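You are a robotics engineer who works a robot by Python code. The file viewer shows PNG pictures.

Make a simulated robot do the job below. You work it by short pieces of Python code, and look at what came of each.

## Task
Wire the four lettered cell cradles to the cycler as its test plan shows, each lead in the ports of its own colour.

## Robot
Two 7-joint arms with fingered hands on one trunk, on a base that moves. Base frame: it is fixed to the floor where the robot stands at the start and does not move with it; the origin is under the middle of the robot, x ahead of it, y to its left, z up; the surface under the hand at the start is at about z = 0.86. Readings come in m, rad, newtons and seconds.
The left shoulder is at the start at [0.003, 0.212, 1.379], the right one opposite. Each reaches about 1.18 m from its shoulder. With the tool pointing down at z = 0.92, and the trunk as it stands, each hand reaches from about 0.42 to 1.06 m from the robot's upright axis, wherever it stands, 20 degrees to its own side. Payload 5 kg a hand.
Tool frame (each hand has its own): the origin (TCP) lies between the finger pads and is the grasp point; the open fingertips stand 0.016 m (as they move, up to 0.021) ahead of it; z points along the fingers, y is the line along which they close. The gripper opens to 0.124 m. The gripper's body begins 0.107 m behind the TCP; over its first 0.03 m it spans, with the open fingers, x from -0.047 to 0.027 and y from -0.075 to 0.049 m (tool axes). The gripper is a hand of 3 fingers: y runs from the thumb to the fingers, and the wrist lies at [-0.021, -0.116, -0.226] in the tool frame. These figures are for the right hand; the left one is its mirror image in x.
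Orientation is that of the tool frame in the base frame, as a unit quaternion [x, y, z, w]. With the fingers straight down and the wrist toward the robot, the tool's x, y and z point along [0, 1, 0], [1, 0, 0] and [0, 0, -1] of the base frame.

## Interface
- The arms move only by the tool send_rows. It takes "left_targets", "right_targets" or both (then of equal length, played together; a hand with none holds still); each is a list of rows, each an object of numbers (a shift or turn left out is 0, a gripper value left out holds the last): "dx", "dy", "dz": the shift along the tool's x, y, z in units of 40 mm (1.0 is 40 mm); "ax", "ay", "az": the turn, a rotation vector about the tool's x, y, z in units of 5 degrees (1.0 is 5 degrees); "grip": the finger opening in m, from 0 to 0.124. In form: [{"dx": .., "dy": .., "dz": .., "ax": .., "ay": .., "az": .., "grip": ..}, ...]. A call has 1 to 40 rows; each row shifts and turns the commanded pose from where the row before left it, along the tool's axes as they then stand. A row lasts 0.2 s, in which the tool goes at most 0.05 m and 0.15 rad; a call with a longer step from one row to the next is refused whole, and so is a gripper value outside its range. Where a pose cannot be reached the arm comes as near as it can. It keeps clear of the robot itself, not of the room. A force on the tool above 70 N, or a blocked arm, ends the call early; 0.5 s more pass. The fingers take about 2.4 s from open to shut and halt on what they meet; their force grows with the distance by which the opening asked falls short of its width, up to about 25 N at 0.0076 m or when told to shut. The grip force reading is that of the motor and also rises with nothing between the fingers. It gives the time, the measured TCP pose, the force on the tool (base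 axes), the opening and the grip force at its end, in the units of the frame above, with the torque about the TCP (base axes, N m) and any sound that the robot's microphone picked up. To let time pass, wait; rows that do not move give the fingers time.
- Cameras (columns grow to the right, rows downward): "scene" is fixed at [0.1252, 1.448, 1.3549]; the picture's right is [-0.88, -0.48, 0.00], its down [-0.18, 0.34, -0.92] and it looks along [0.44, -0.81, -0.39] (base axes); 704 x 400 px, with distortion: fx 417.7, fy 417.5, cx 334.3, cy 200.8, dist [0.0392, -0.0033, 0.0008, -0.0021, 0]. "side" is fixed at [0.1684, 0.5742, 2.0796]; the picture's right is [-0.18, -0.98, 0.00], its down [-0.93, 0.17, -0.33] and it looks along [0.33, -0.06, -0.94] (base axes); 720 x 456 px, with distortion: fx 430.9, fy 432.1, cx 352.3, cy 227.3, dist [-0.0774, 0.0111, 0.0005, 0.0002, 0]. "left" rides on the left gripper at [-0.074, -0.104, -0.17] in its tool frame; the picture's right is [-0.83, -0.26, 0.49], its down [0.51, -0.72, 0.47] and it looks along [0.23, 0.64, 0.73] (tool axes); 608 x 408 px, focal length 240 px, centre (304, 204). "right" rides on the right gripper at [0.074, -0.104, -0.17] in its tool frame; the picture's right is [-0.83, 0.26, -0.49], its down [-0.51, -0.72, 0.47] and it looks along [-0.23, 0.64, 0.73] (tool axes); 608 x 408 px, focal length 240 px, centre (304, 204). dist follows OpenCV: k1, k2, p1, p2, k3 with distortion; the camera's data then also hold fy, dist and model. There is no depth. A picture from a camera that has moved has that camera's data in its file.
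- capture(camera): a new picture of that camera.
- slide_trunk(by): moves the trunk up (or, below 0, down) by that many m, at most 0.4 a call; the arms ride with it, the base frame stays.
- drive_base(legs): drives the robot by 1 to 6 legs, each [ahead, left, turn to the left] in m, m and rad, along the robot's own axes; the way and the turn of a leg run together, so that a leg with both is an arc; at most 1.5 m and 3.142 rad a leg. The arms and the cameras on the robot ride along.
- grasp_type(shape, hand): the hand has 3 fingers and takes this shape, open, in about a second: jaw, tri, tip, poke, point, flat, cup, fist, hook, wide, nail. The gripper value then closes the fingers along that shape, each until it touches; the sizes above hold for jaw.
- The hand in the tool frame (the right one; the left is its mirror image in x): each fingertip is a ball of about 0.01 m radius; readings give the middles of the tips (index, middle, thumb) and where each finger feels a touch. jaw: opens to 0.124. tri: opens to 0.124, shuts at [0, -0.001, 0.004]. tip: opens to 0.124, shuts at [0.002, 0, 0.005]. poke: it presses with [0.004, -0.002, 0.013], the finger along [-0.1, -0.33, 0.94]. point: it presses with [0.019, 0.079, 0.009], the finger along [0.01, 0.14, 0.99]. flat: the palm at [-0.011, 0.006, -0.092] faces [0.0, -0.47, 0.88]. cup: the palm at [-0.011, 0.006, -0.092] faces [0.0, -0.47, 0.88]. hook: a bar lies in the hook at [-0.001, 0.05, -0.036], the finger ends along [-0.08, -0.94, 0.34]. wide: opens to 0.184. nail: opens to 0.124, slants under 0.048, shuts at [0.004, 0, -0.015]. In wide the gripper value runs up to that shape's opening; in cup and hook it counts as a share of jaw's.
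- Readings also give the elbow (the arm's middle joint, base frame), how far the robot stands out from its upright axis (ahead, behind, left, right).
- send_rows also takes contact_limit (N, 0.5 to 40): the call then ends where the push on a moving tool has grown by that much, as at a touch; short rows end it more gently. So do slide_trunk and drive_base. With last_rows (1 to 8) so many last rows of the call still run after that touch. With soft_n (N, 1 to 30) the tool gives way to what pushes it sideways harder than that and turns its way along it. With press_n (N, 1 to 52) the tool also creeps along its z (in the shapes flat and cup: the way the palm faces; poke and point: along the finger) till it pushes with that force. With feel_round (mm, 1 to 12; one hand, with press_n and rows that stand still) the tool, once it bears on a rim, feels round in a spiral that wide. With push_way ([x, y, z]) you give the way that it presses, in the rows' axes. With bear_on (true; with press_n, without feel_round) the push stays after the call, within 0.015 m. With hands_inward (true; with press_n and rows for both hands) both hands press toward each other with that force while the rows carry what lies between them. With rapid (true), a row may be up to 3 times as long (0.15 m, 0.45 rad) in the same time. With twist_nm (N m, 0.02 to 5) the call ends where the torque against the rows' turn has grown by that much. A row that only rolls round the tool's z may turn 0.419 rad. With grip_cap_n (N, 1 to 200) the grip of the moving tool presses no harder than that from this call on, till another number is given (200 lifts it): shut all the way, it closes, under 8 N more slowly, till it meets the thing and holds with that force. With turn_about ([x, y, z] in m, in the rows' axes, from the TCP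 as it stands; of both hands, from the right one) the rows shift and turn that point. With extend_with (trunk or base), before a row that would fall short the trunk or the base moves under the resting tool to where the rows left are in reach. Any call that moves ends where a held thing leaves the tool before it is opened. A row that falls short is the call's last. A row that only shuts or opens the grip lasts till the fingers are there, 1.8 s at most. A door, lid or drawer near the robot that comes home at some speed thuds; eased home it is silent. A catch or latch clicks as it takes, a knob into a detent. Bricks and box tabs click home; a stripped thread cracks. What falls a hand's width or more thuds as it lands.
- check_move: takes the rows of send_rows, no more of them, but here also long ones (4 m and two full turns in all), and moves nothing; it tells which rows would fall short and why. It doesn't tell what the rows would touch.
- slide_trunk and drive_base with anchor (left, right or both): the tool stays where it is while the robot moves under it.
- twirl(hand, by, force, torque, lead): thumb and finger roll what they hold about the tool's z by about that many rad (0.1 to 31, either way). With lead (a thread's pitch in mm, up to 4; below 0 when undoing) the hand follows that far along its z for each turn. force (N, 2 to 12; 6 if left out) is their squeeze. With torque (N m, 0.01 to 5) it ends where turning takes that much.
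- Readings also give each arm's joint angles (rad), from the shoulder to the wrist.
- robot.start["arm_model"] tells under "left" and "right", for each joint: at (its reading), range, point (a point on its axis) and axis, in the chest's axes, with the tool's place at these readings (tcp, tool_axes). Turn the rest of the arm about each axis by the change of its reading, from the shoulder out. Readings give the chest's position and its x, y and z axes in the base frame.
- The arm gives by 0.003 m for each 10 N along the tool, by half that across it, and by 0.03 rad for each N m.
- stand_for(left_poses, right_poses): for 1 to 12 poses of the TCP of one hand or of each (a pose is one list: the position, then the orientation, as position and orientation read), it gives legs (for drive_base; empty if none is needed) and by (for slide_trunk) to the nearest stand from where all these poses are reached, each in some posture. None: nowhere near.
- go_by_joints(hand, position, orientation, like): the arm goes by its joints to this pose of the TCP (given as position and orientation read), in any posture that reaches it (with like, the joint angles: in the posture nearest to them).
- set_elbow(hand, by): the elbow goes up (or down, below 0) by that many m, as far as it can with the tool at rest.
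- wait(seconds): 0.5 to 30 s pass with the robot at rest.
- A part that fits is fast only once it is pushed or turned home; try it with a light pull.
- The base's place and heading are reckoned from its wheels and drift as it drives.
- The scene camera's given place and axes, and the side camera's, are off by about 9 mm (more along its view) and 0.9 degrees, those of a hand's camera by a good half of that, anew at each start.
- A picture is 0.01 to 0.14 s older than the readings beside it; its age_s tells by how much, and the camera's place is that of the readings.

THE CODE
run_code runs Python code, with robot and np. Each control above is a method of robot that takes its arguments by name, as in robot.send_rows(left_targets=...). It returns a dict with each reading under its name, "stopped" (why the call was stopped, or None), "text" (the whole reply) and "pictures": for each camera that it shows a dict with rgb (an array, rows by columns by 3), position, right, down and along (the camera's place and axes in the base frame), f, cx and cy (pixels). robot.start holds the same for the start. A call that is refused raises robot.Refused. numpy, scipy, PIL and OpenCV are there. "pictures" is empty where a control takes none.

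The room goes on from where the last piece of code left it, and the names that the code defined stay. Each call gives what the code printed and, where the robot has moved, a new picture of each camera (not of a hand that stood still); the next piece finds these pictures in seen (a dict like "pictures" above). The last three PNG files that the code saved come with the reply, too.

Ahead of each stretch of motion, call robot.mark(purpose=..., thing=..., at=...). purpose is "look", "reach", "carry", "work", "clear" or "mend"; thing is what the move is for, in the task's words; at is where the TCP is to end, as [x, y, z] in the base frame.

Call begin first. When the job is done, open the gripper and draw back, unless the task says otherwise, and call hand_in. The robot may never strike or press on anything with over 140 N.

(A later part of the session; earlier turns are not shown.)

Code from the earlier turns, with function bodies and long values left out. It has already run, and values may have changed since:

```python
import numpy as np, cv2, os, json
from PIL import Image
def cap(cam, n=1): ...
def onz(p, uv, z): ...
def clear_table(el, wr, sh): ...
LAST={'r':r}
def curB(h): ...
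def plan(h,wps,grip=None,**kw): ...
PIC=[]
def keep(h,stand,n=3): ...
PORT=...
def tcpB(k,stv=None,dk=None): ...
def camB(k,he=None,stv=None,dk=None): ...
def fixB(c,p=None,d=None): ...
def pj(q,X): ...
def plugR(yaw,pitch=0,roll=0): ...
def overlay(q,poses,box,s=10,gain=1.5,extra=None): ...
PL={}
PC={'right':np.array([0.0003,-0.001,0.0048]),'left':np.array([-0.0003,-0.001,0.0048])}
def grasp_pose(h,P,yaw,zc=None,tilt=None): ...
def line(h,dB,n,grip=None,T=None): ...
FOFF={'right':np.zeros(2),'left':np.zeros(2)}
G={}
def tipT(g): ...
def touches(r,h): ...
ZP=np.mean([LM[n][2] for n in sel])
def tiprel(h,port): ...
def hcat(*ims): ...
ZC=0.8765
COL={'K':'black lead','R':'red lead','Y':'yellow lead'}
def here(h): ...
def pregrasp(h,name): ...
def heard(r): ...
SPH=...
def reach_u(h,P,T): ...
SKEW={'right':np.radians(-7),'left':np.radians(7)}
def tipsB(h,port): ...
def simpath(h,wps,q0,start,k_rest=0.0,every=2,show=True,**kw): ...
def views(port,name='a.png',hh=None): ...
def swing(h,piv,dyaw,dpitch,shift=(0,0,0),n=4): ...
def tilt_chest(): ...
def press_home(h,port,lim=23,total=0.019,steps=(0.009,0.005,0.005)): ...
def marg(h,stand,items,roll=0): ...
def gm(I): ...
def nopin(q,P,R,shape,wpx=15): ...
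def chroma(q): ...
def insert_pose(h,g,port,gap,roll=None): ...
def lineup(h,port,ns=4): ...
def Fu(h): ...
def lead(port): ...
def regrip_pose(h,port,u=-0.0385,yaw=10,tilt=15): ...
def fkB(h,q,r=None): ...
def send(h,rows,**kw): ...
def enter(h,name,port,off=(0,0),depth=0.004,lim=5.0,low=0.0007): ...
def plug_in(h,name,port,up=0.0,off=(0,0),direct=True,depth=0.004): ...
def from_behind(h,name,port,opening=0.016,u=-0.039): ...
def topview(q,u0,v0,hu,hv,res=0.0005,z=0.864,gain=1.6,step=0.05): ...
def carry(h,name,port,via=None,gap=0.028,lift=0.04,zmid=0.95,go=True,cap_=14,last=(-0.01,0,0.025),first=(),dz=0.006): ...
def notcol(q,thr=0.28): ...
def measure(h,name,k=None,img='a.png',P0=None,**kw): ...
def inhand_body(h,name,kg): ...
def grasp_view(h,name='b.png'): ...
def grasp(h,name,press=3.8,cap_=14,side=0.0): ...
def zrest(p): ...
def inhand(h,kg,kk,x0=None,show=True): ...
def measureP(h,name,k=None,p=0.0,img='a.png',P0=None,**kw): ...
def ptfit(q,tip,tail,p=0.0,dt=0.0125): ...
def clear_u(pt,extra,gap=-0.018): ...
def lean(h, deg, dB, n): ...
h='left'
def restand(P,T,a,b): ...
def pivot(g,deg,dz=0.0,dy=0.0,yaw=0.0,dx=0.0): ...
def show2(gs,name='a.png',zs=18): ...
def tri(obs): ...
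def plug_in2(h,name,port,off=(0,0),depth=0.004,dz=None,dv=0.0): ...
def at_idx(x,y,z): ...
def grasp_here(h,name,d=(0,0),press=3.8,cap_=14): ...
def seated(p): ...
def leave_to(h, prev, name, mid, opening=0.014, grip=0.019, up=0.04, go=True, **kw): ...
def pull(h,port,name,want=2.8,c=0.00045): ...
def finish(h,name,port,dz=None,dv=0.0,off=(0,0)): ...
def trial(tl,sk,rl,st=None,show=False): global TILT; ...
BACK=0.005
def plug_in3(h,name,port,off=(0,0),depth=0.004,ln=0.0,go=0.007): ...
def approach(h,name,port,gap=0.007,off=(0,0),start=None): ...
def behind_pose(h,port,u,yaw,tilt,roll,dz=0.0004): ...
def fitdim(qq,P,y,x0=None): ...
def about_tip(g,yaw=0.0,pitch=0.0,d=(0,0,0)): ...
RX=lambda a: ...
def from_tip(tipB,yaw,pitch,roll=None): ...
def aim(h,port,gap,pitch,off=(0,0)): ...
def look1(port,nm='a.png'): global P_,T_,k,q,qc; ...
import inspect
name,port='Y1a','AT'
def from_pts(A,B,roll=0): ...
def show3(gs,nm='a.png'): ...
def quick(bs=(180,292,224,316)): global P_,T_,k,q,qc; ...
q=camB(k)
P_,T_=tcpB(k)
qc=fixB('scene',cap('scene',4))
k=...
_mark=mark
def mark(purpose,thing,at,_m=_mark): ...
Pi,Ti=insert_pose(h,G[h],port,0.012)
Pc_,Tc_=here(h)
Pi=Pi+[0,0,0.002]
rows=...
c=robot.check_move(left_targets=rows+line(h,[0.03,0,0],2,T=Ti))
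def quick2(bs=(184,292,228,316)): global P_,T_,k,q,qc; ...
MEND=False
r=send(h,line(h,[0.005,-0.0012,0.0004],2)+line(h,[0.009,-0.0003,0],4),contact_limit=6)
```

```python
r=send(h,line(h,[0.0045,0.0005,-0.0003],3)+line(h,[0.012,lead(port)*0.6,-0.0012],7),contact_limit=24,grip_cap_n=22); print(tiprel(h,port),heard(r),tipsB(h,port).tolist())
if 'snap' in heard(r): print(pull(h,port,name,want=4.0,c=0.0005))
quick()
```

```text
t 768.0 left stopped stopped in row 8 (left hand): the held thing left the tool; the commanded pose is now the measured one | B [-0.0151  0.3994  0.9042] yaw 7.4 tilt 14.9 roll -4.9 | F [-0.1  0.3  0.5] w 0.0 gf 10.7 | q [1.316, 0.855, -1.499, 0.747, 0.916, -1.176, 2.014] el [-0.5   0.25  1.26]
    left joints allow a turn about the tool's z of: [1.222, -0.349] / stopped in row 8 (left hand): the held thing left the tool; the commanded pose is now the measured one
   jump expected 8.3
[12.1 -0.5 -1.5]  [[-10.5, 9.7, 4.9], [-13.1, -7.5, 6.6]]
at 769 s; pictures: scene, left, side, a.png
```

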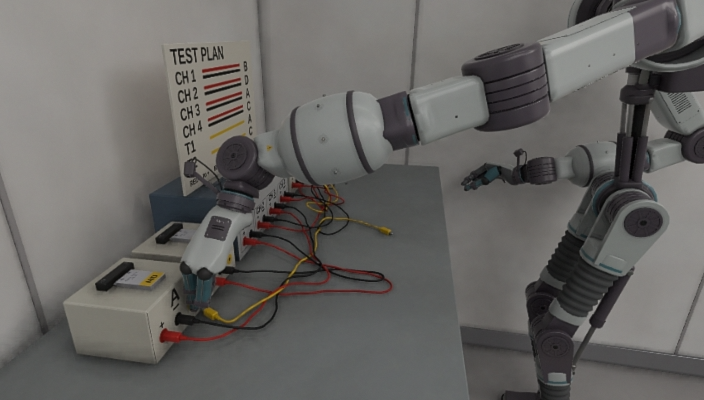

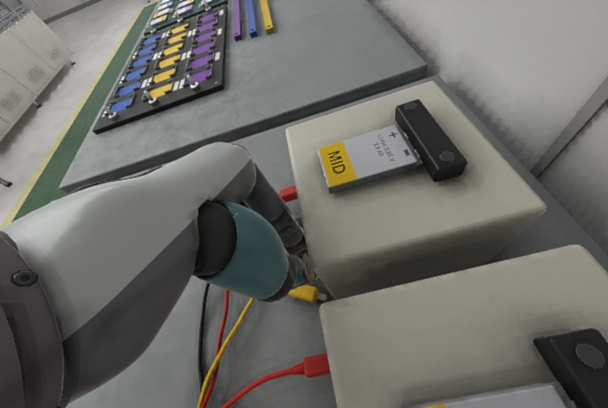

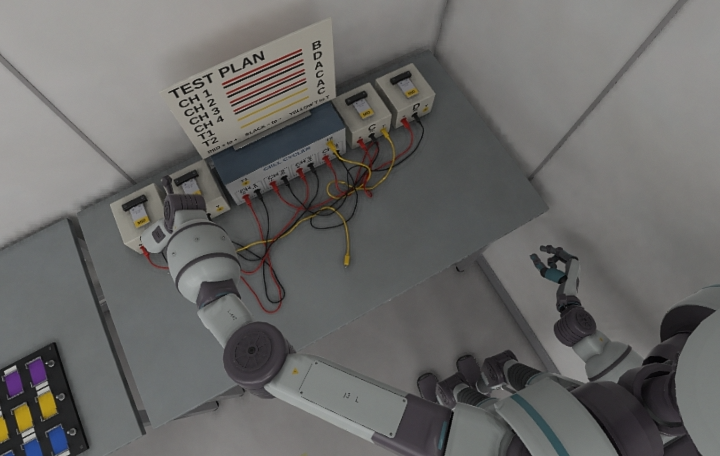

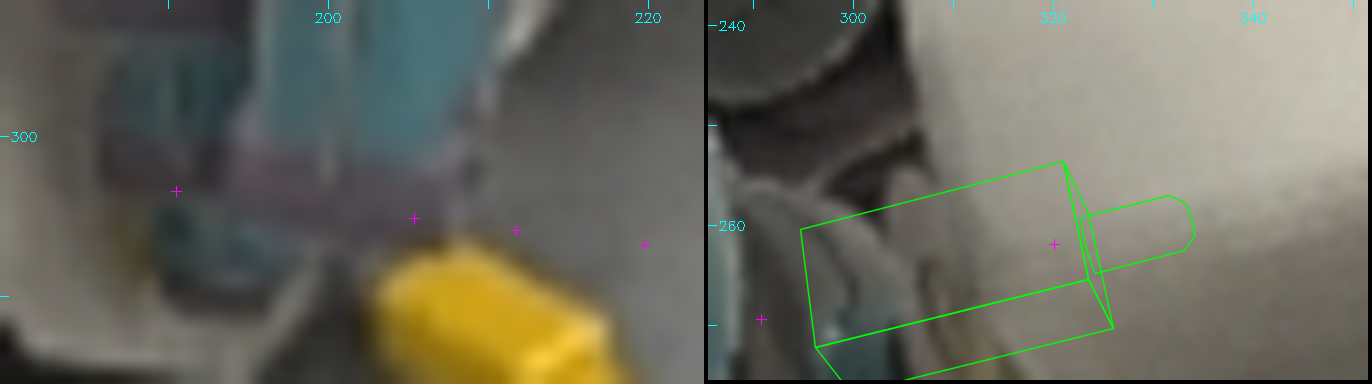

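```python
k=keep(h,3,3); k['obs']={}; q=camB(k); P_,T_=tcpB(k); qc=fixB('scene',cap('scene',4))
ia=overlay(qc,[],(180,295,250,335),10,gain=1.7); ib=overlay(q,[],(275,275,345,315),10,gain=1.7)
Image.fromarray(hcat(ia,ib)).save('a.png')
SD=fixB('side',cap('side',3)); Image.fromarray(topview(SD,-0.17,0.05,0.19,0.3,0.0006,0.8655,1.7,0.05)).save('b.png')
print(LAST['r']['text']); print(curB('right')[0])
```

```text
t: 768.0
left_position: [0.6321, 1.0365, 0.9041]
left_orientation: [-0.232, 0.963, -0.012, 0.135]
left_force: [-0.2, 0.2, 0.5]
left_moment: [0.0, 0.03, -0.01]
left_grip_width: 0.0
left_grasp_force: 10.7
left_shape: tip
left_fingertips: [[-0.0042, 0.0079, 0.0058], [0.0131, -0.0056, -0.0568], [0.0003, -0.0089, 0.0043]]
left_joint angles: [1.316, 0.855, -1.499, 0.747, 0.916, -1.176, 2.014]
left_elbow: [0.2197, 0.7408, 1.2628]
right_position: [0.418, -0.0447, 0.824]
right_orientation: [0.849, 0.218, 0.473, -0.087]
right_force: [-0.9, -0.5, 0.2]
right_moment: [0.0, 0.04, 0.0]
right_grip_width: 0.0188
right_grasp_force: 0.1
right_shape: tip
right_fingertips: [[0.0025, 0.0183, 0.0055], [-0.0122, -0.0042, -0.0571], [-0.0005, -0.0203, 0.0026]]
right_joint angles: [-0.681, 0.178, -0.162, 2.222, -1.131, -0.756, 2.508]
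right_elbow: [-0.2013, -0.2221, 1.0231]
left joints allow a turn about the tool's z of: [1.222, -0.349]
trunk travel left (down, up): [-0.566, -0.002]
robot x, y, heading: [0.0364, 0.134, 0.227]
stands out: [0.85, 0.395, 0.804, 0.361]
chest position: [0.015, 0.1272, 1.3823]
chest axes: [[0.9686, 0.2243, -0.1073], [-0.2256, 0.9742, 0.0], [0.1045, 0.0242, 0.9942]]
stopped in row 8 (left hand): the held thing left the tool; the commanded pose is now the measured one
[-0.57018339 -0.55280826  0.82409105]
at 772 s; pictures: a.png, b.png
```

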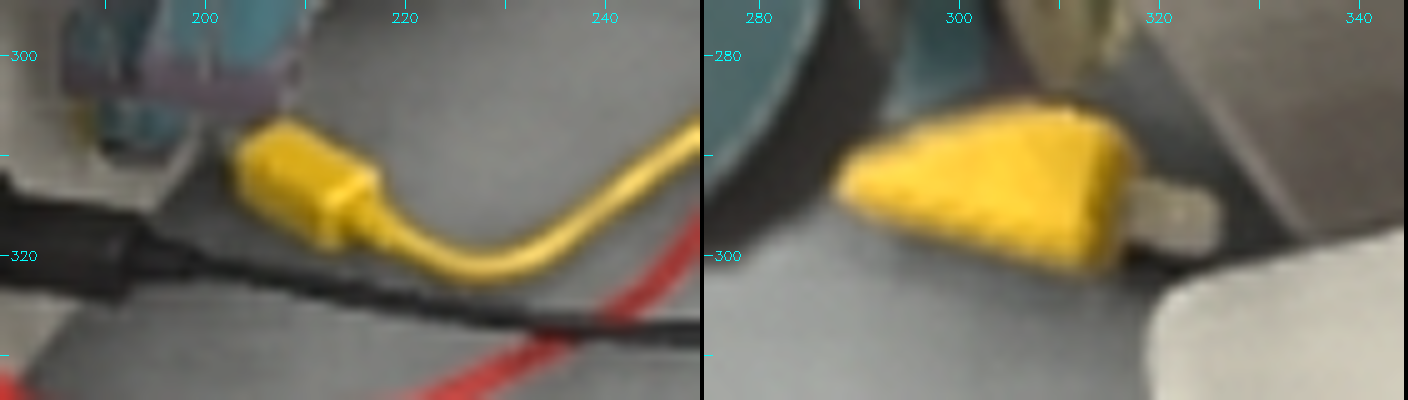

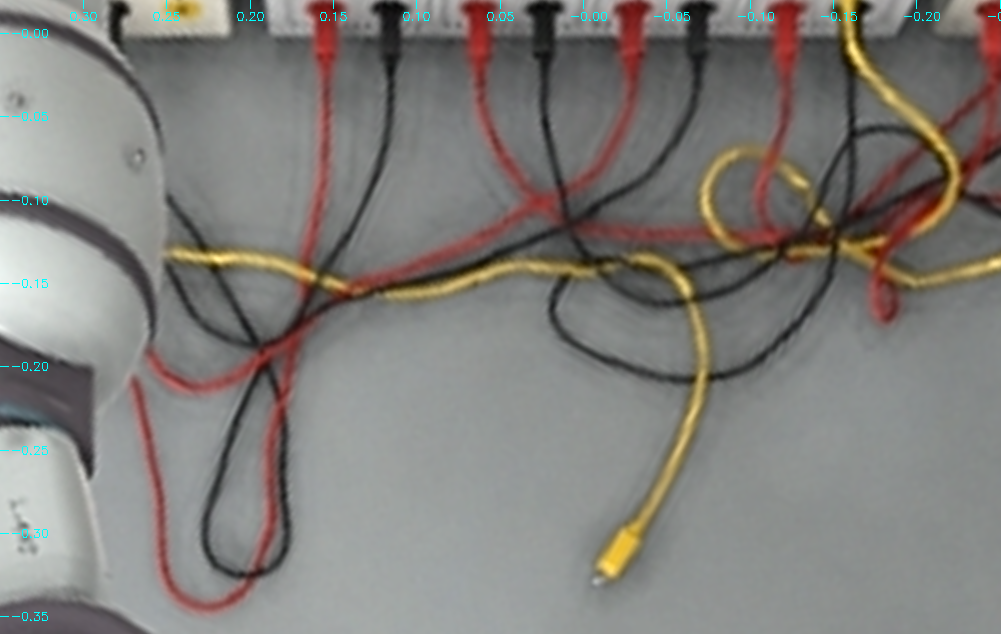

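```python
A_=np.ravel(onz(q,(326.3,297.0),ZP)); B_=np.ravel(onz(qc,(215.0,315.2),ZP)); print(A_,B_)
e=(A_-B_)[:2]; print(np.linalg.norm(e),np.degrees(np.arctan2(e[1],e[0])))
e/=np.linalg.norm(e); PL[name]=(np.r_[A_[:2]-e*0.0225,ZP],np.arctan2(e[1],e[0]),0)
gB=(PL[name][0],plugR(PL[name][1])); print(PL[name])
Image.fromarray(hcat(overlay(qc,[gB],(192,298,232,325),16,gain=1.7),overlay(q,[gB],(278,276,338,312),12,gain=1.5))).save('a.png')
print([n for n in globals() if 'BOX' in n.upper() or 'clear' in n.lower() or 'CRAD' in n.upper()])
Image.fromarray(overlay(qc,[],(160,230,260,335),9,gain=1.7)).save('b.png')
```

```text
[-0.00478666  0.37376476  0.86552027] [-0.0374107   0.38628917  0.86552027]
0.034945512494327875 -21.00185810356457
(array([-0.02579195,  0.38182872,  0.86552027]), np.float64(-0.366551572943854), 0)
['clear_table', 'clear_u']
at 772 s; pictures: a.png, b.png
```

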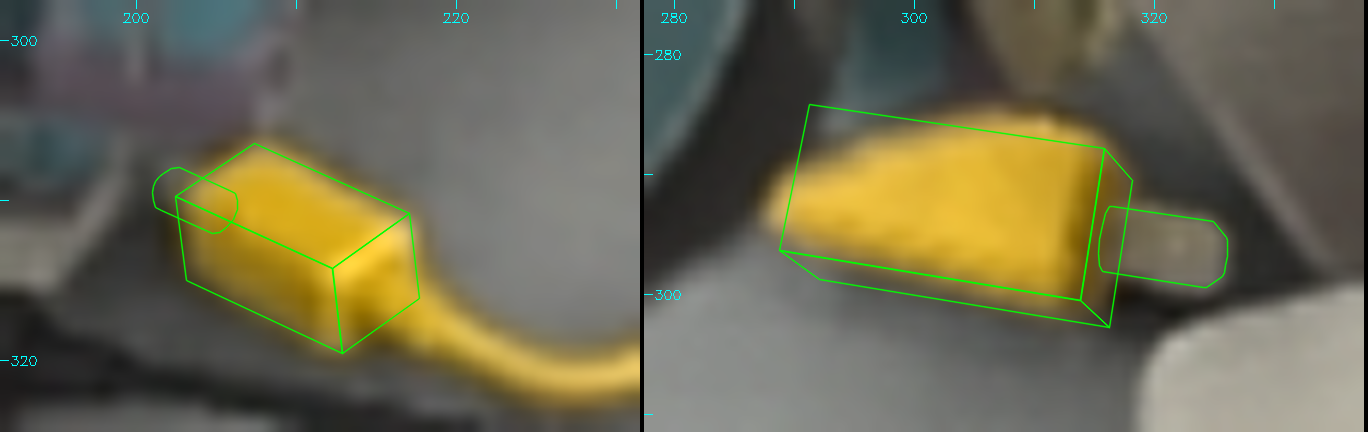

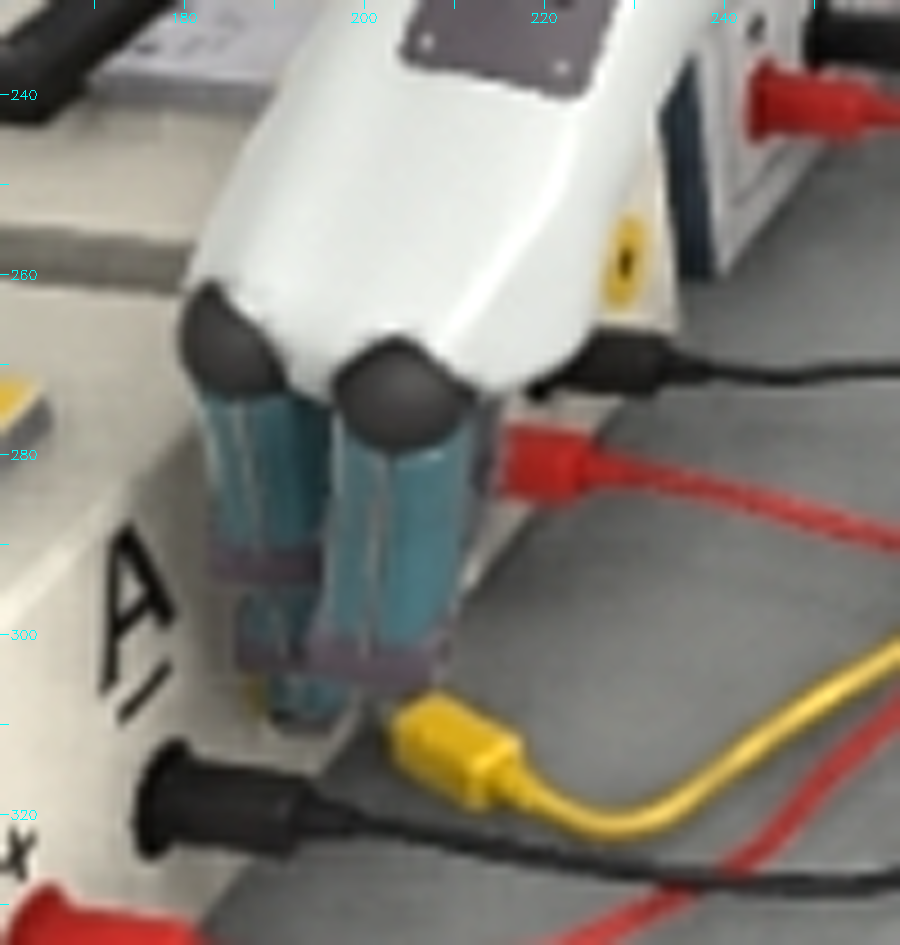

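```python
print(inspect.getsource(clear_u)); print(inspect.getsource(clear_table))
PL[name]=(np.array([-0.0262,0.3825,ZP]),np.radians(-21.5),0)
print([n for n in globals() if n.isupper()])
```

```text
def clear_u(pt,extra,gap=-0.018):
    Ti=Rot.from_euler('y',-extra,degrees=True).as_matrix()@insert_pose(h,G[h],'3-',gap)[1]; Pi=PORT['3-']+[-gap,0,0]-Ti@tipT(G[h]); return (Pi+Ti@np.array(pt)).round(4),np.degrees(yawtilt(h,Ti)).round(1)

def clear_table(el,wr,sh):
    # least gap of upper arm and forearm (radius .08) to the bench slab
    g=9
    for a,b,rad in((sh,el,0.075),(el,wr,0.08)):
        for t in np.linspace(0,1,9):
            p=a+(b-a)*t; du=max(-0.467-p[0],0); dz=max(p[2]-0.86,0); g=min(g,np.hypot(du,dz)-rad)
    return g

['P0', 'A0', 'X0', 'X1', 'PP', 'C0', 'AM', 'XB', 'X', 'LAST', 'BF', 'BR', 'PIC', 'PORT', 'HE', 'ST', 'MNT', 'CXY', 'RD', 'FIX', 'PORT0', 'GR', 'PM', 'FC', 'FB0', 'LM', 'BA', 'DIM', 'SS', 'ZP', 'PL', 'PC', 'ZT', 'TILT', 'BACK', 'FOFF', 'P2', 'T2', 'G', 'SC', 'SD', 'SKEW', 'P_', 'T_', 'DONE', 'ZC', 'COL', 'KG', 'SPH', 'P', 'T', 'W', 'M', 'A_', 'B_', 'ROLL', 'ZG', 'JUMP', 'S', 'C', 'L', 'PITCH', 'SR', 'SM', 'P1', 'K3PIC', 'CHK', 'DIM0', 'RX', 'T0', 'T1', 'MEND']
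at 772 s; pictures: none, as the robot has not moved
```

```python
print(SPH); print(FOFF,PC,ZC,BACK)
# the right hand (mirror image) is seen from the side by the scene camera, the left one by its own camera
c=pj(qc,curB('right')[0])[0]
Image.fromarray(overlay(qc,[],(c[0]-20,c[1]-35,c[0]+60,c[1]+20),12,gain=1.8)).save('a.png')
kk=PIC[174]; qq=camB(kk); c=pj(qq,curB('right')[0]+[0,0,-0.01])[0]
Image.fromarray(overlay(qq,[],(c[0]-35,c[1]-60,c[0]+45,c[1]+20),10,gain=1.8)).save('b.png')
```

```text
[[ 0.002  0.02   0.005  0.01 ]
 [ 0.005  0.034 -0.014  0.011]
 [ 0.009  0.048 -0.04   0.012]
 [ 0.014  0.036 -0.096  0.015]
 [-0.015  0.039 -0.031  0.012]
 [ 0.    -0.021  0.003  0.011]
 [ 0.    -0.034 -0.02   0.015]
 [ 0.    -0.05  -0.055  0.017]
 [ 0.    -0.04  -0.115  0.03 ]]
{'right': array([0., 0.]), 'left': array([2.3, 4.5])} {'right': array([ 0.0015, -0.001 ,  0.004 ]), 'left': array([-0.0015, -0.001 ,  0.004 ])} 0.8765 0.005
at 772 s; pictures: a.png, b.png
```

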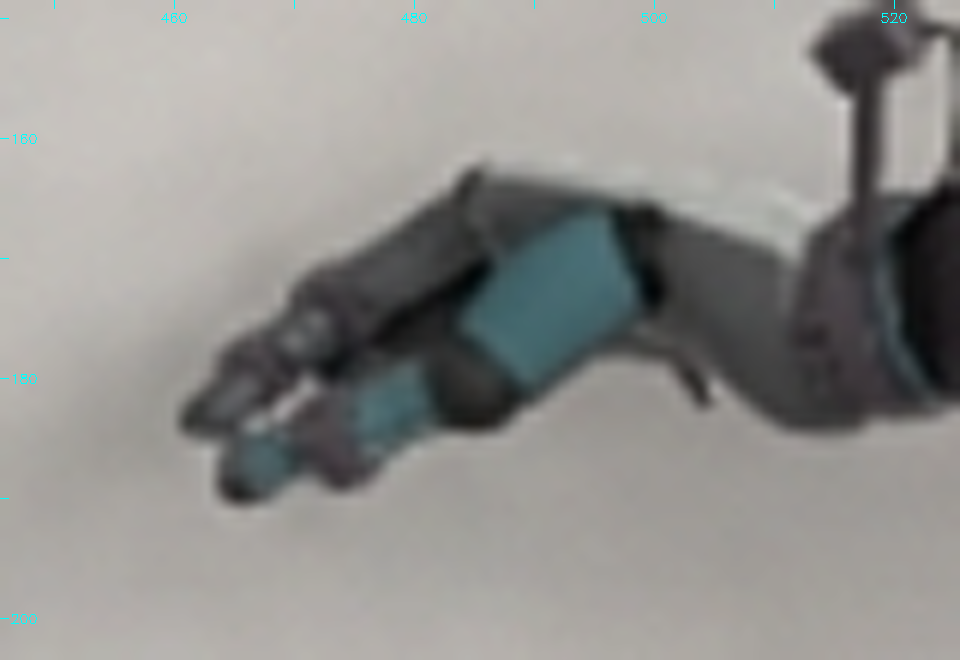

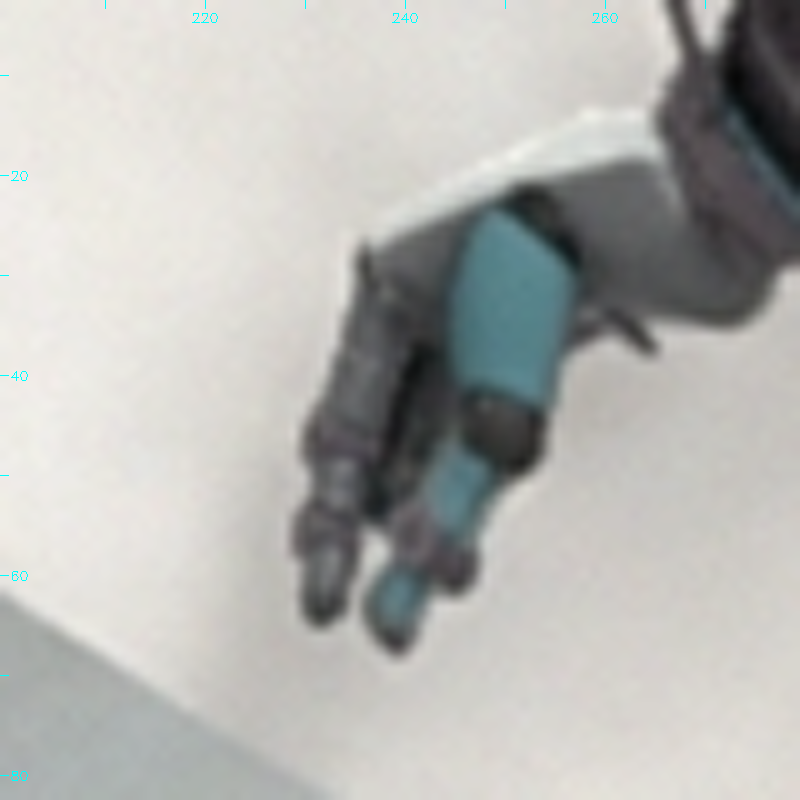

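```python
def gaps(P,T,dw=0.0):
    S_=SPH.copy(); S_[:,0]*=-1; S_[:3,1]+=dw*np.array([0.5,0.35,0.2]); S_[5:8,1]-=dw*np.array([0.5,0.35,0.2])
    # add links
    L_=[S_[i]*(1-t)+S_[j]*t for i,j in((0,1),(1,2),(2,3),(5,6),(6,7),(7,8)) for t in np.linspace(0,1,6)]+[S_[4]]; L_=np.array(L_)
    C_=P+L_[:,:3]@T.T; out={}
    for p in('A-','B+'):
        g=9
        for d in np.linspace(0,0.07,29):
            rr=0.007 if d<0.028 else (0.004 if d<0.04 else 0.002); g=min(g,(np.linalg.norm(C_-(PORT[p]+[-d,0,0]),axis=1)-L_[:,3]-rr).min())
        out[p]=round(g*1e3,1)
    out['face']=round(((np.hypot(np.maximum(-C_[:,0],0),np.maximum(C_[:,2]-0.957,0)))-L_[:,3]).min()*1e3,1)
    return out
P,y=PL[name][:2]
for sk in(9,14,19):
    Pg,Tg=grasp_pose(h,P-0.002*np.array([np.cos(y),np.sin(y),0]),y+np.radians(sk),zc=ZC)
    print(sk,Pg.round(4),[gaps(Pg-d*Tg[:,2],Tg,-0.004) for d in(0,0.01,0.02,0.033)])
```

```text
9 [-0.0352  0.3858  0.88  ] [{'A-': np.float64(1.5), 'B+': np.float64(15.3), 'face': np.float64(14.6)}, {'A-': np.float64(6.3), 'B+': np.float64(19.9), 'face': np.float64(17.1)}, {'A-': np.float64(11.6), 'B+': np.float64(25.2), 'face': np.float64(19.6)}, {'A-': np.float64(19.6), 'B+': np.float64(33.5), 'face': np.float64(22.9)}]
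14 [-0.0354  0.3852  0.88  ] [{'A-': np.float64(1.7), 'B+': np.float64(13.0), 'face': np.float64(18.8)}, {'A-': np.float64(6.9), 'B+': np.float64(17.6), 'face': np.float64(21.4)}, {'A-': np.float64(12.5), 'B+': np.float64(23.4), 'face': np.float64(24.0)}, {'A-': np.float64(20.9), 'B+': np.float64(31.5), 'face': np.float64(27.3)}]
19 [-0.0355  0.3846  0.88  ] [{'A-': np.float64(2.8), 'B+': np.float64(10.9), 'face': np.float64(21.5)}, {'A-': np.float64(8.1), 'B+': np.float64(15.6), 'face': np.float64(24.1)}, {'A-': np.float64(13.9), 'B+': np.float64(21.4), 'face': np.float64(26.7)}, {'A-': np.float64(22.3), 'B+': np.float64(29.5), 'face': np.float64(30.0)}]
at 772 s; pictures: none, as the robot has not moved
```

```python
MEND=True; BACK=0.0075; SKEW[h]=np.radians(11)
Pp_,Tg,Pg=pregrasp(h,name); P0,T0=curB(h)
rows=plan(h,[(P0+[-0.014,-0.003,0.003],T0),(Pp_+[0,0,-0.004],Tg)],start=(P0,T0),rad=0.008,vmax=0.012,wmax=0.1); rows[1]['grip']=0.015
c=robot.check_move(left_targets=rows); print(len(rows),c['text'][:60])
if c['text'].startswith('every row is in reach'):
    mark('mend',COL['Y'],Pg); r=send(h,rows); print(Pp_); k=measure(h,name)
```

```text
5 every row is in reach
left fingertips at the last pose, as n
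t 773.6 left stopped None | B [-0.0418  0.3876  0.9075] yaw -10.5 tilt 15.7 roll -0.1 | F [-0.  -0.7  0.2] w 0.0152 gf 0.0 | q [1.283, 1.03, -1.527, 1.07, 0.785, -1.059, 1.955] el [-0.56  0.31  1.28]
    left joints allow a turn about the tool's z of: [1.047, -0.873]
[-0.04423275  0.3868592   0.91185103]
   refine n=1 [-0.   0.  -0.  -0.1 -0.2 -0.1] rms px 0.01
    Y1a [-0.0252  0.3823  0.8655] yaw -25.5 rms 6.1 moved [ 1.  -0.2  0. ] -4.0
at 774 s; pictures: scene, left, side, a.png
```

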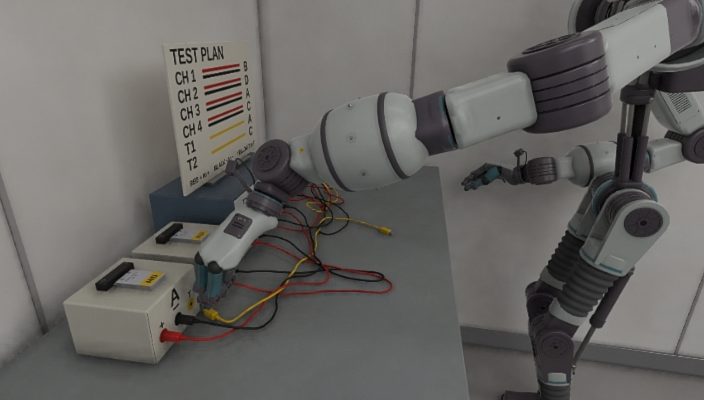

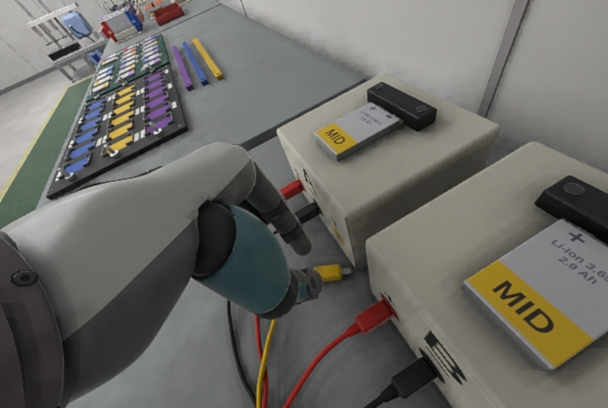

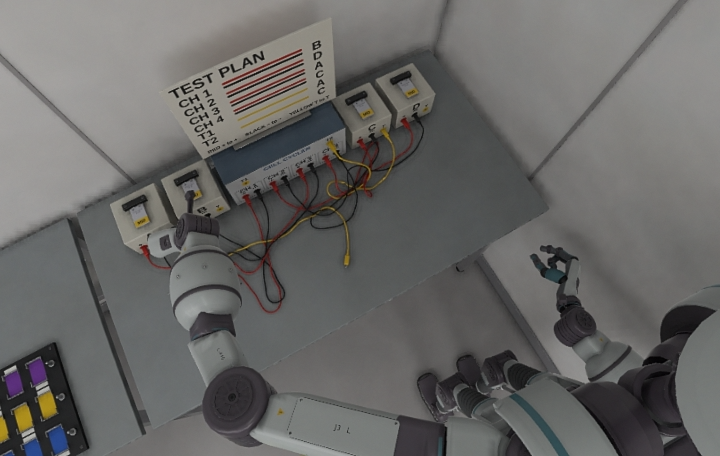

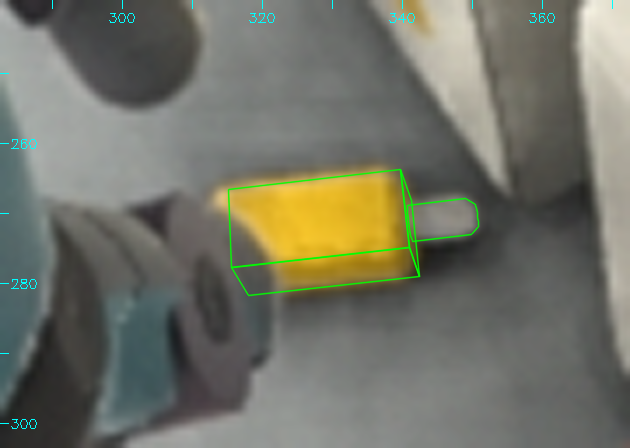

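```python
BACK=0.007
P,y=PL[name][:2]; Pg,Tg=grasp_pose(h,P,y+SKEW[h],zc=ZC+0.0003); Pg=Pg-Tg[:,1]*0.0005
mark('mend',COL['Y'],Pg)
r=send(h,plan(h,[(Pg+[0,0,0.0015],Tg)],start=here(h),vmax=0.015,vend=0.004,rad=0.005))
e=Pg-curB(h)[0]; print(e*1e3)
if abs(np.array(r[h+'_force'])).max()<3:
    print(grasp_here(h,name,d=(float(np.clip(e[0],-0.003,0.003)),float(np.clip(e[1],-0.002,0.002)))))
```

```text
t 774.6 left stopped None | B [-0.0338  0.3833  0.8815] yaw -14.7 tilt 14.8 roll -0.1 | F [ 0.6 -0.  -0.2] w 0.0152 gf 0.0 | q [1.274, 0.995, -1.564, 1.002, 0.808, -0.969, 1.892] el [-0.55  0.3   1.27]
    left joints allow a turn about the tool's z of: [1.047, -0.873]
[-0.49468436  1.85921642 -1.21557516]
t 776.8 left stopped None | B [-0.0351  0.3844  0.8759] yaw -14.7 tilt 14.9 roll -0.1 | F [-0.6 -1.3  1.4] w 0.0088 gf 6.9 | q [1.264, 0.991, -1.559, 0.991, 0.806, -0.96, 1.89] el [-0.55  0.3   1.26]
    left_touch: [[-0.002, 0.0059, 0.0051], -, [-0.0011, -0.008, 0.005]] / left joints allow a turn about the tool's z of: [0.873, -0.873]
   tips [-0.0032, 0.0128, 0.0046] [0.0013, -0.015, 0.0031] mid [0.0138, -0.0039, -0.0662] | tip z [np.float64(0.8722), np.float64(0.8726)] touch z [np.float64(0.8715), None, np.float64(0.8714)]
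   in hand [-0.0057 -0.0026  0.0126] skew -7.0 tip [-0.0268 -0.0053  0.0182] rms 2.6 tcp z 0.8762 chest 0.1074
True
at 777 s; pictures: scene, left, side, b.png
```

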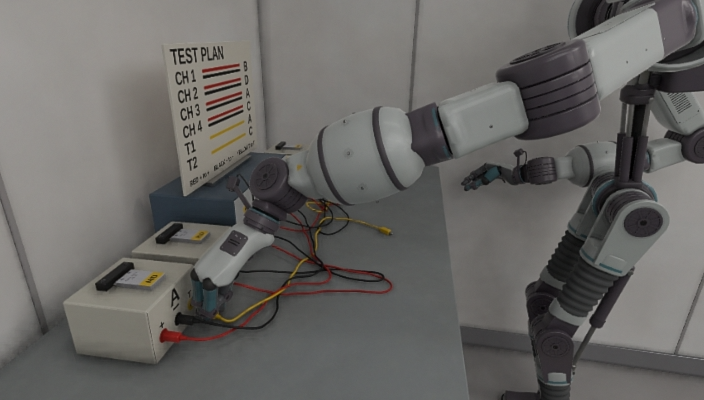

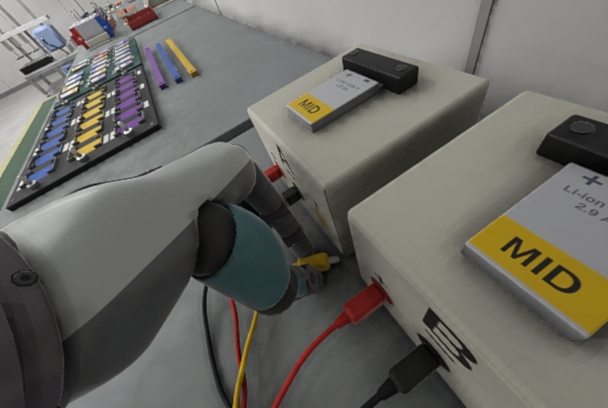

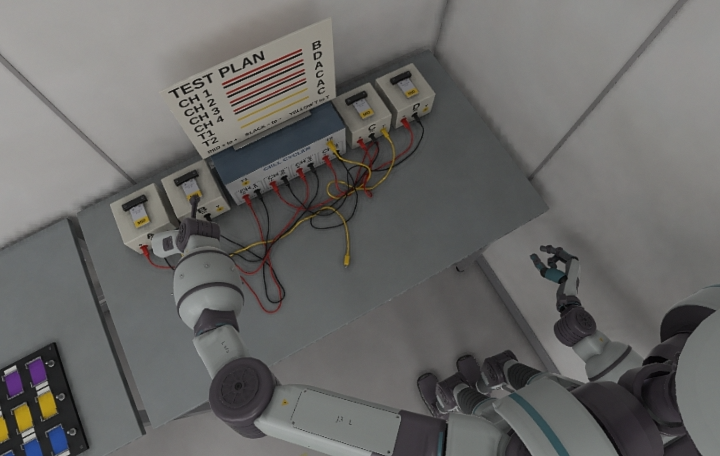

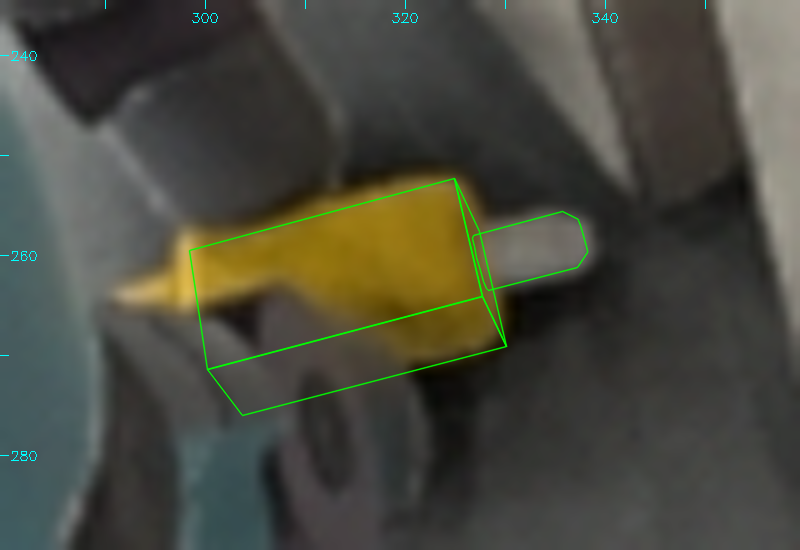

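```python
Pi,Ti=insert_pose(h,G[h],port,0.010); Pc_,Tc_=here(h); Pi=Pi+[0,-0.0005,0.002]
rows=plan(h,[(Pc_+[-0.008,0,0.018],Tc_),(Pi+[-0.008,0,0.002],Ti),(Pi,Ti)],start=(Pc_,Tc_),rad=0.008,vmax=0.013,vend=0.004,wmax=0.1)
c=robot.check_move(left_targets=rows+line(h,[0.03,0,0],2,T=Ti)); print(len(rows),c['text'][:60])
if c['text'].startswith('every row is in reach'):
    mark('carry',COL['Y'],Pi); r=send(h,rows,grip_cap_n=14); touches(r,h); quick2()
    Image.fromarray(hcat(overlay(q,[seated('A-'),seated('A+')],(295,170,345,235),7,gain=1.7),overlay(q,[seated('B+')],(325,335,395,385),7,gain=1.7))).save('b.png')
    Image.fromarray(overlay(qc,[],(185,296,207,312),40,gain=2.4,extra=[(PORT[port]+[-d,0,0])[None] for d in(0,0.005,0.01,0.015)])).save('c.png')
```

```text
7 every row is in reach
left fingertips at the last pose, as n
t 778.7 left stopped None | B [-0.0422  0.3997  0.9069] yaw 7.4 tilt 14.4 roll -4.8 | F [ 0.2  0.2 -0.2] w 0.0086 gf 5.9 | q [1.292, 0.937, -1.477, 0.894, 0.89, -1.22, 2.065] el [-0.53  0.28  1.27]
    left_touch: [[-0.003, 0.0055, 0.0046], -, [-0.0022, -0.0067, 0.0036]] / left joints allow a turn about the tool's z of: [1.396, -0.524]
   tips [-0.0032, 0.0128, 0.0046] [0.0013, -0.015, 0.0031] mid [0.0126, -0.0029, -0.0707] | tip z [np.float64(0.9022), np.float64(0.9048)] touch z [np.float64(0.9027), None, np.float64(0.9045)]
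tip-port [-11.3   0.4   2.5]
at 779 s; pictures: scene, right, left, side, a.png, b.png, c.png
```

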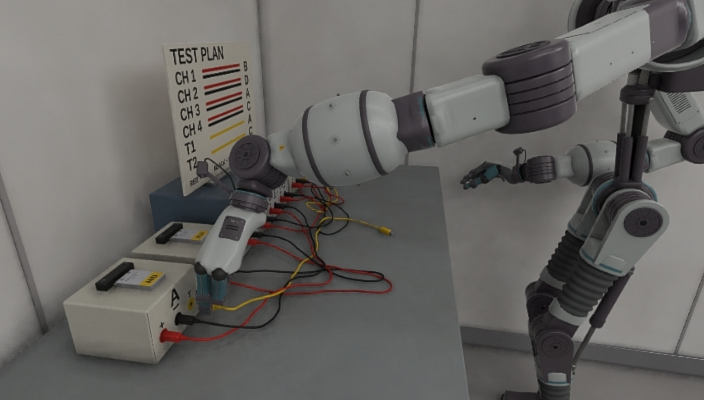

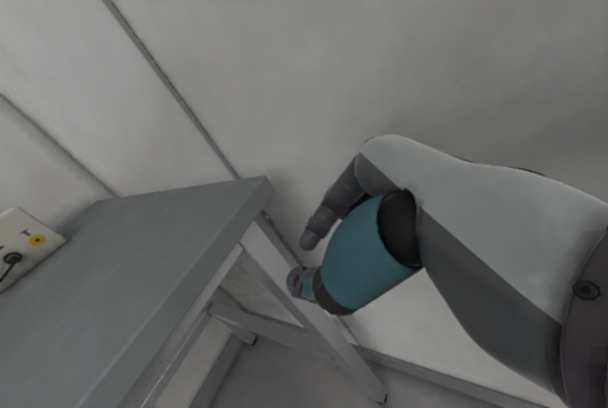

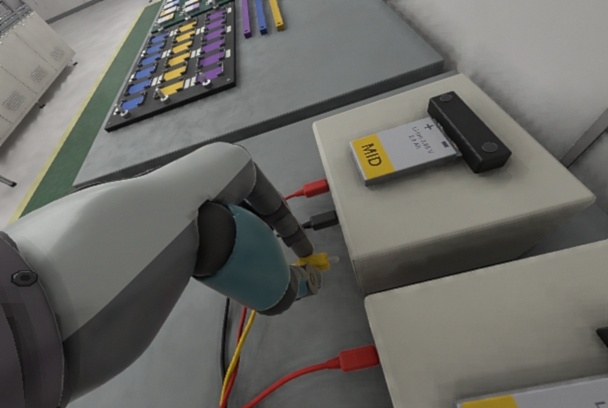

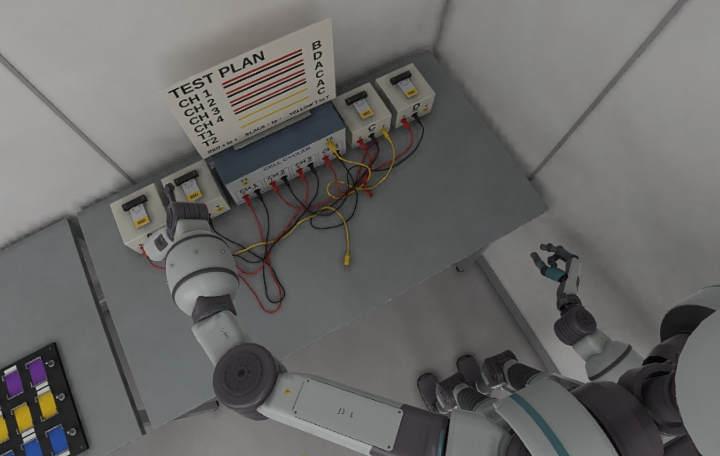

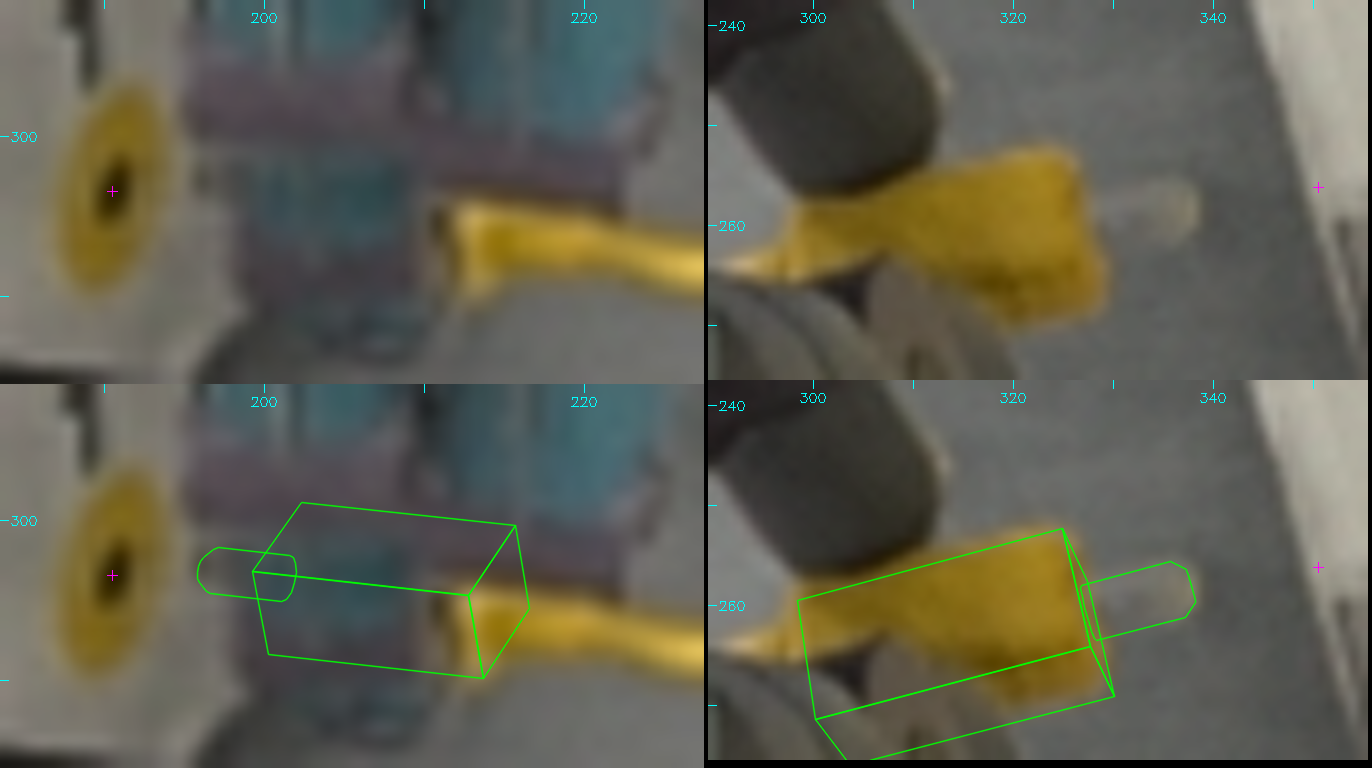

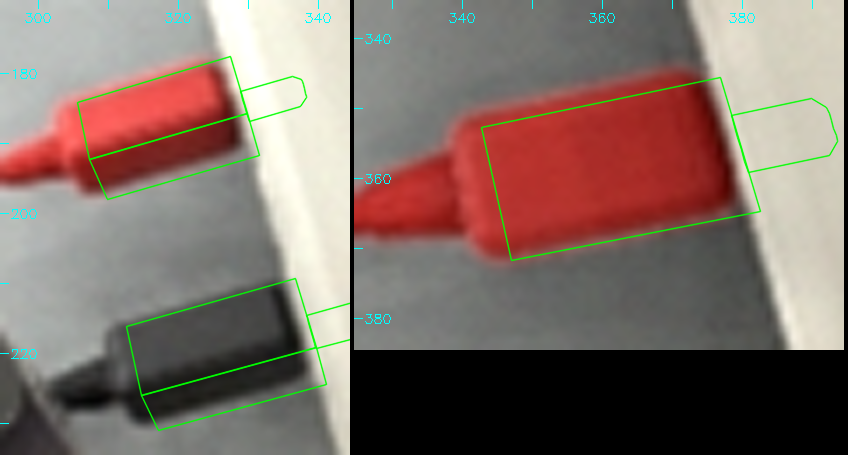

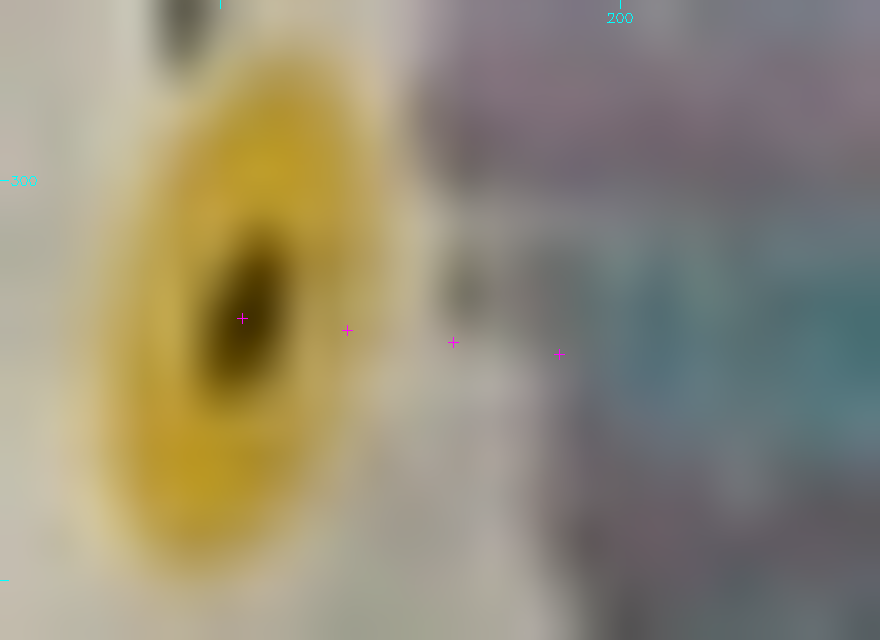

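```python
MEND=False
G[h]=about_tip(G[h],yaw=-2.3,pitch=1.0)
P0,T0=curB(h); tip0=P0+T0@tipT(G[h]); Ti=insert_pose(h,G[h],port,0)[1]
t1=tip0+[0.005,0.0005,-0.0022]; Pi=t1-Ti@tipT(G[h])
rows=plan(h,[(Pi,Ti)],start=(P0,T0),vmax=0.003,vend=0.002,wmax=0.02)+line(h,[0.0095,0,0],5,T=Ti)
mark('work',COL['Y'],Pi+[0.015,0,0]); print(len(rows))
r=send(h,rows,contact_limit=7); print(tiprel(h,port),heard(r),tipsB(h,port).tolist())
quick()
Image.fromarray(hcat(overlay(q,[seated('A-'),seated('A+')],(280,170,330,235),7,gain=1.7),overlay(q,[seated('B+')],(305,335,375,385),7,gain=1.7))).save('b.png')
```

```text
8
t 780.9 left stopped None | B [-0.0281  0.4006  0.9044] yaw 9.1 tilt 13.0 roll -5.0 | F [-5.2  0.1  0.6] w 0.0085 gf 14.0 | q [1.302, 0.866, -1.464, 0.764, 0.908, -1.23, 2.014] el [-0.5   0.26  1.26]
    left_touch: [[-0.0014, 0.0066, 0.0052], -, [-0.0009, -0.0058, 0.0043]] / left joints allow a turn about the tool's z of: [1.396, -0.349]
[ 2.7  1.3 -1. ]  [[-25.9, 15.7, 5.4], [-24.1, -12.1, 7.8]]
at 781 s; pictures: scene, left, side, a.png, b.png
```

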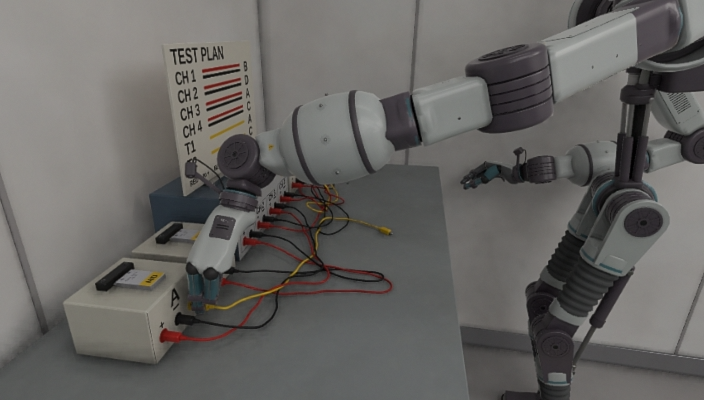

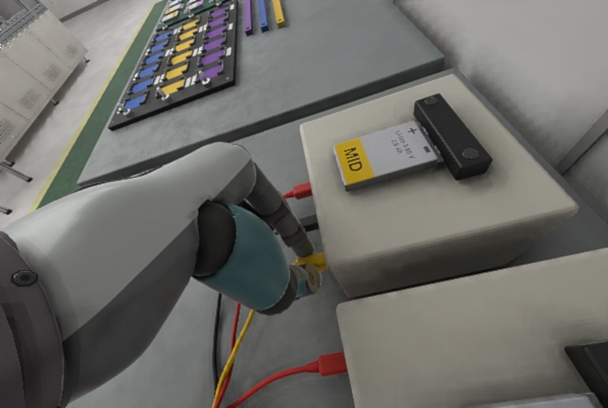

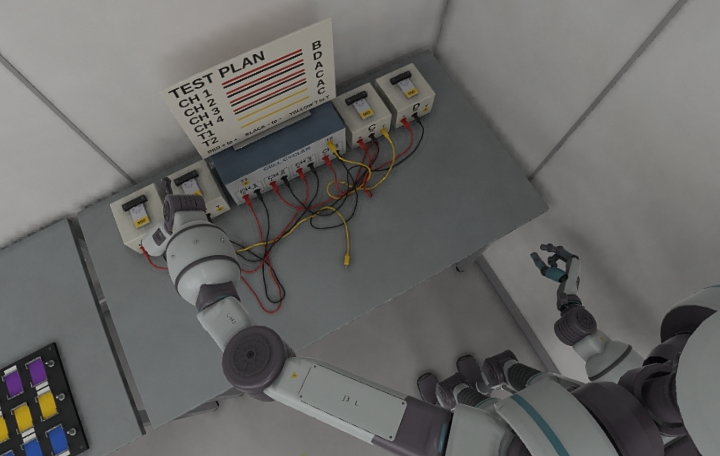

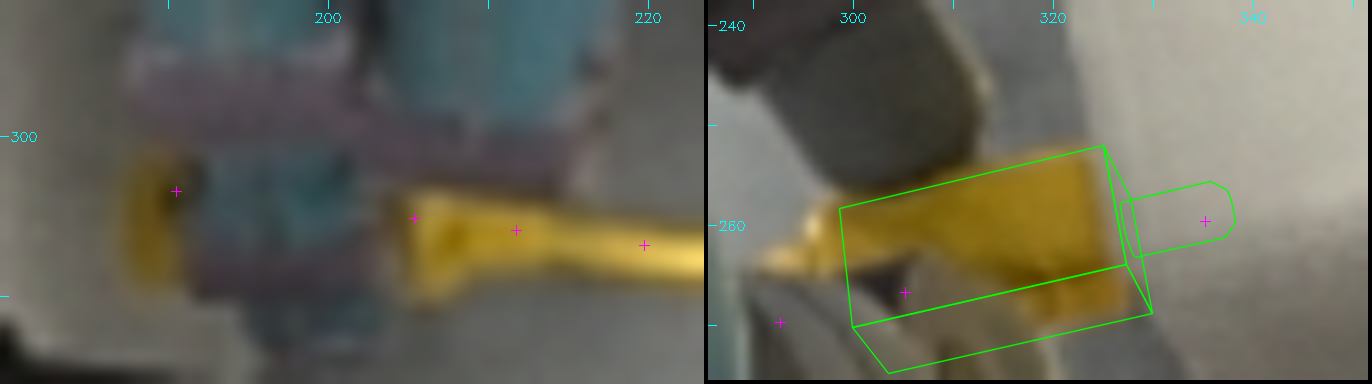

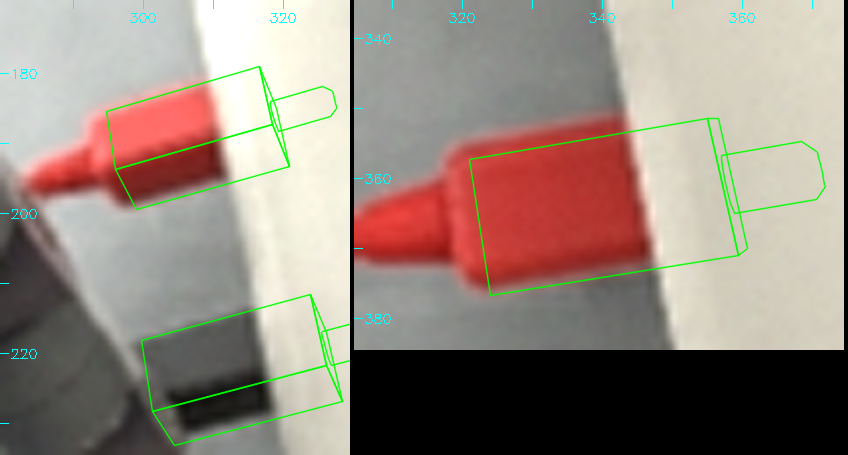

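```python
r=send(h,line(h,[0.0035,-0.0006,0.0011],3),contact_limit=8,grip_cap_n=17); print(tiprel(h,port),heard(r),tipsB(h,port).tolist())
quick()
```

```text
t 781.9 left stopped None | B [-0.0261  0.3993  0.9049] yaw 9.1 tilt 13.0 roll -5.2 | F [-7.5  0.   0.3] w 0.0089 gf 17.4 | q [1.306, 0.859, -1.463, 0.75, 0.908, -1.23, 2.007] el [-0.5   0.25  1.26]
    left_touch: [[-0.002, 0.0071, 0.0049], -, [-0.0004, -0.0056, 0.004]] / left joints allow a turn about the tool's z of: [1.396, -0.349]
[ 4.7 -0.  -0.5]  [[-23.9, 14.4, 5.9], [-23.9, -13.4, 9.4]]
at 782 s; pictures: scene, side, a.png
```

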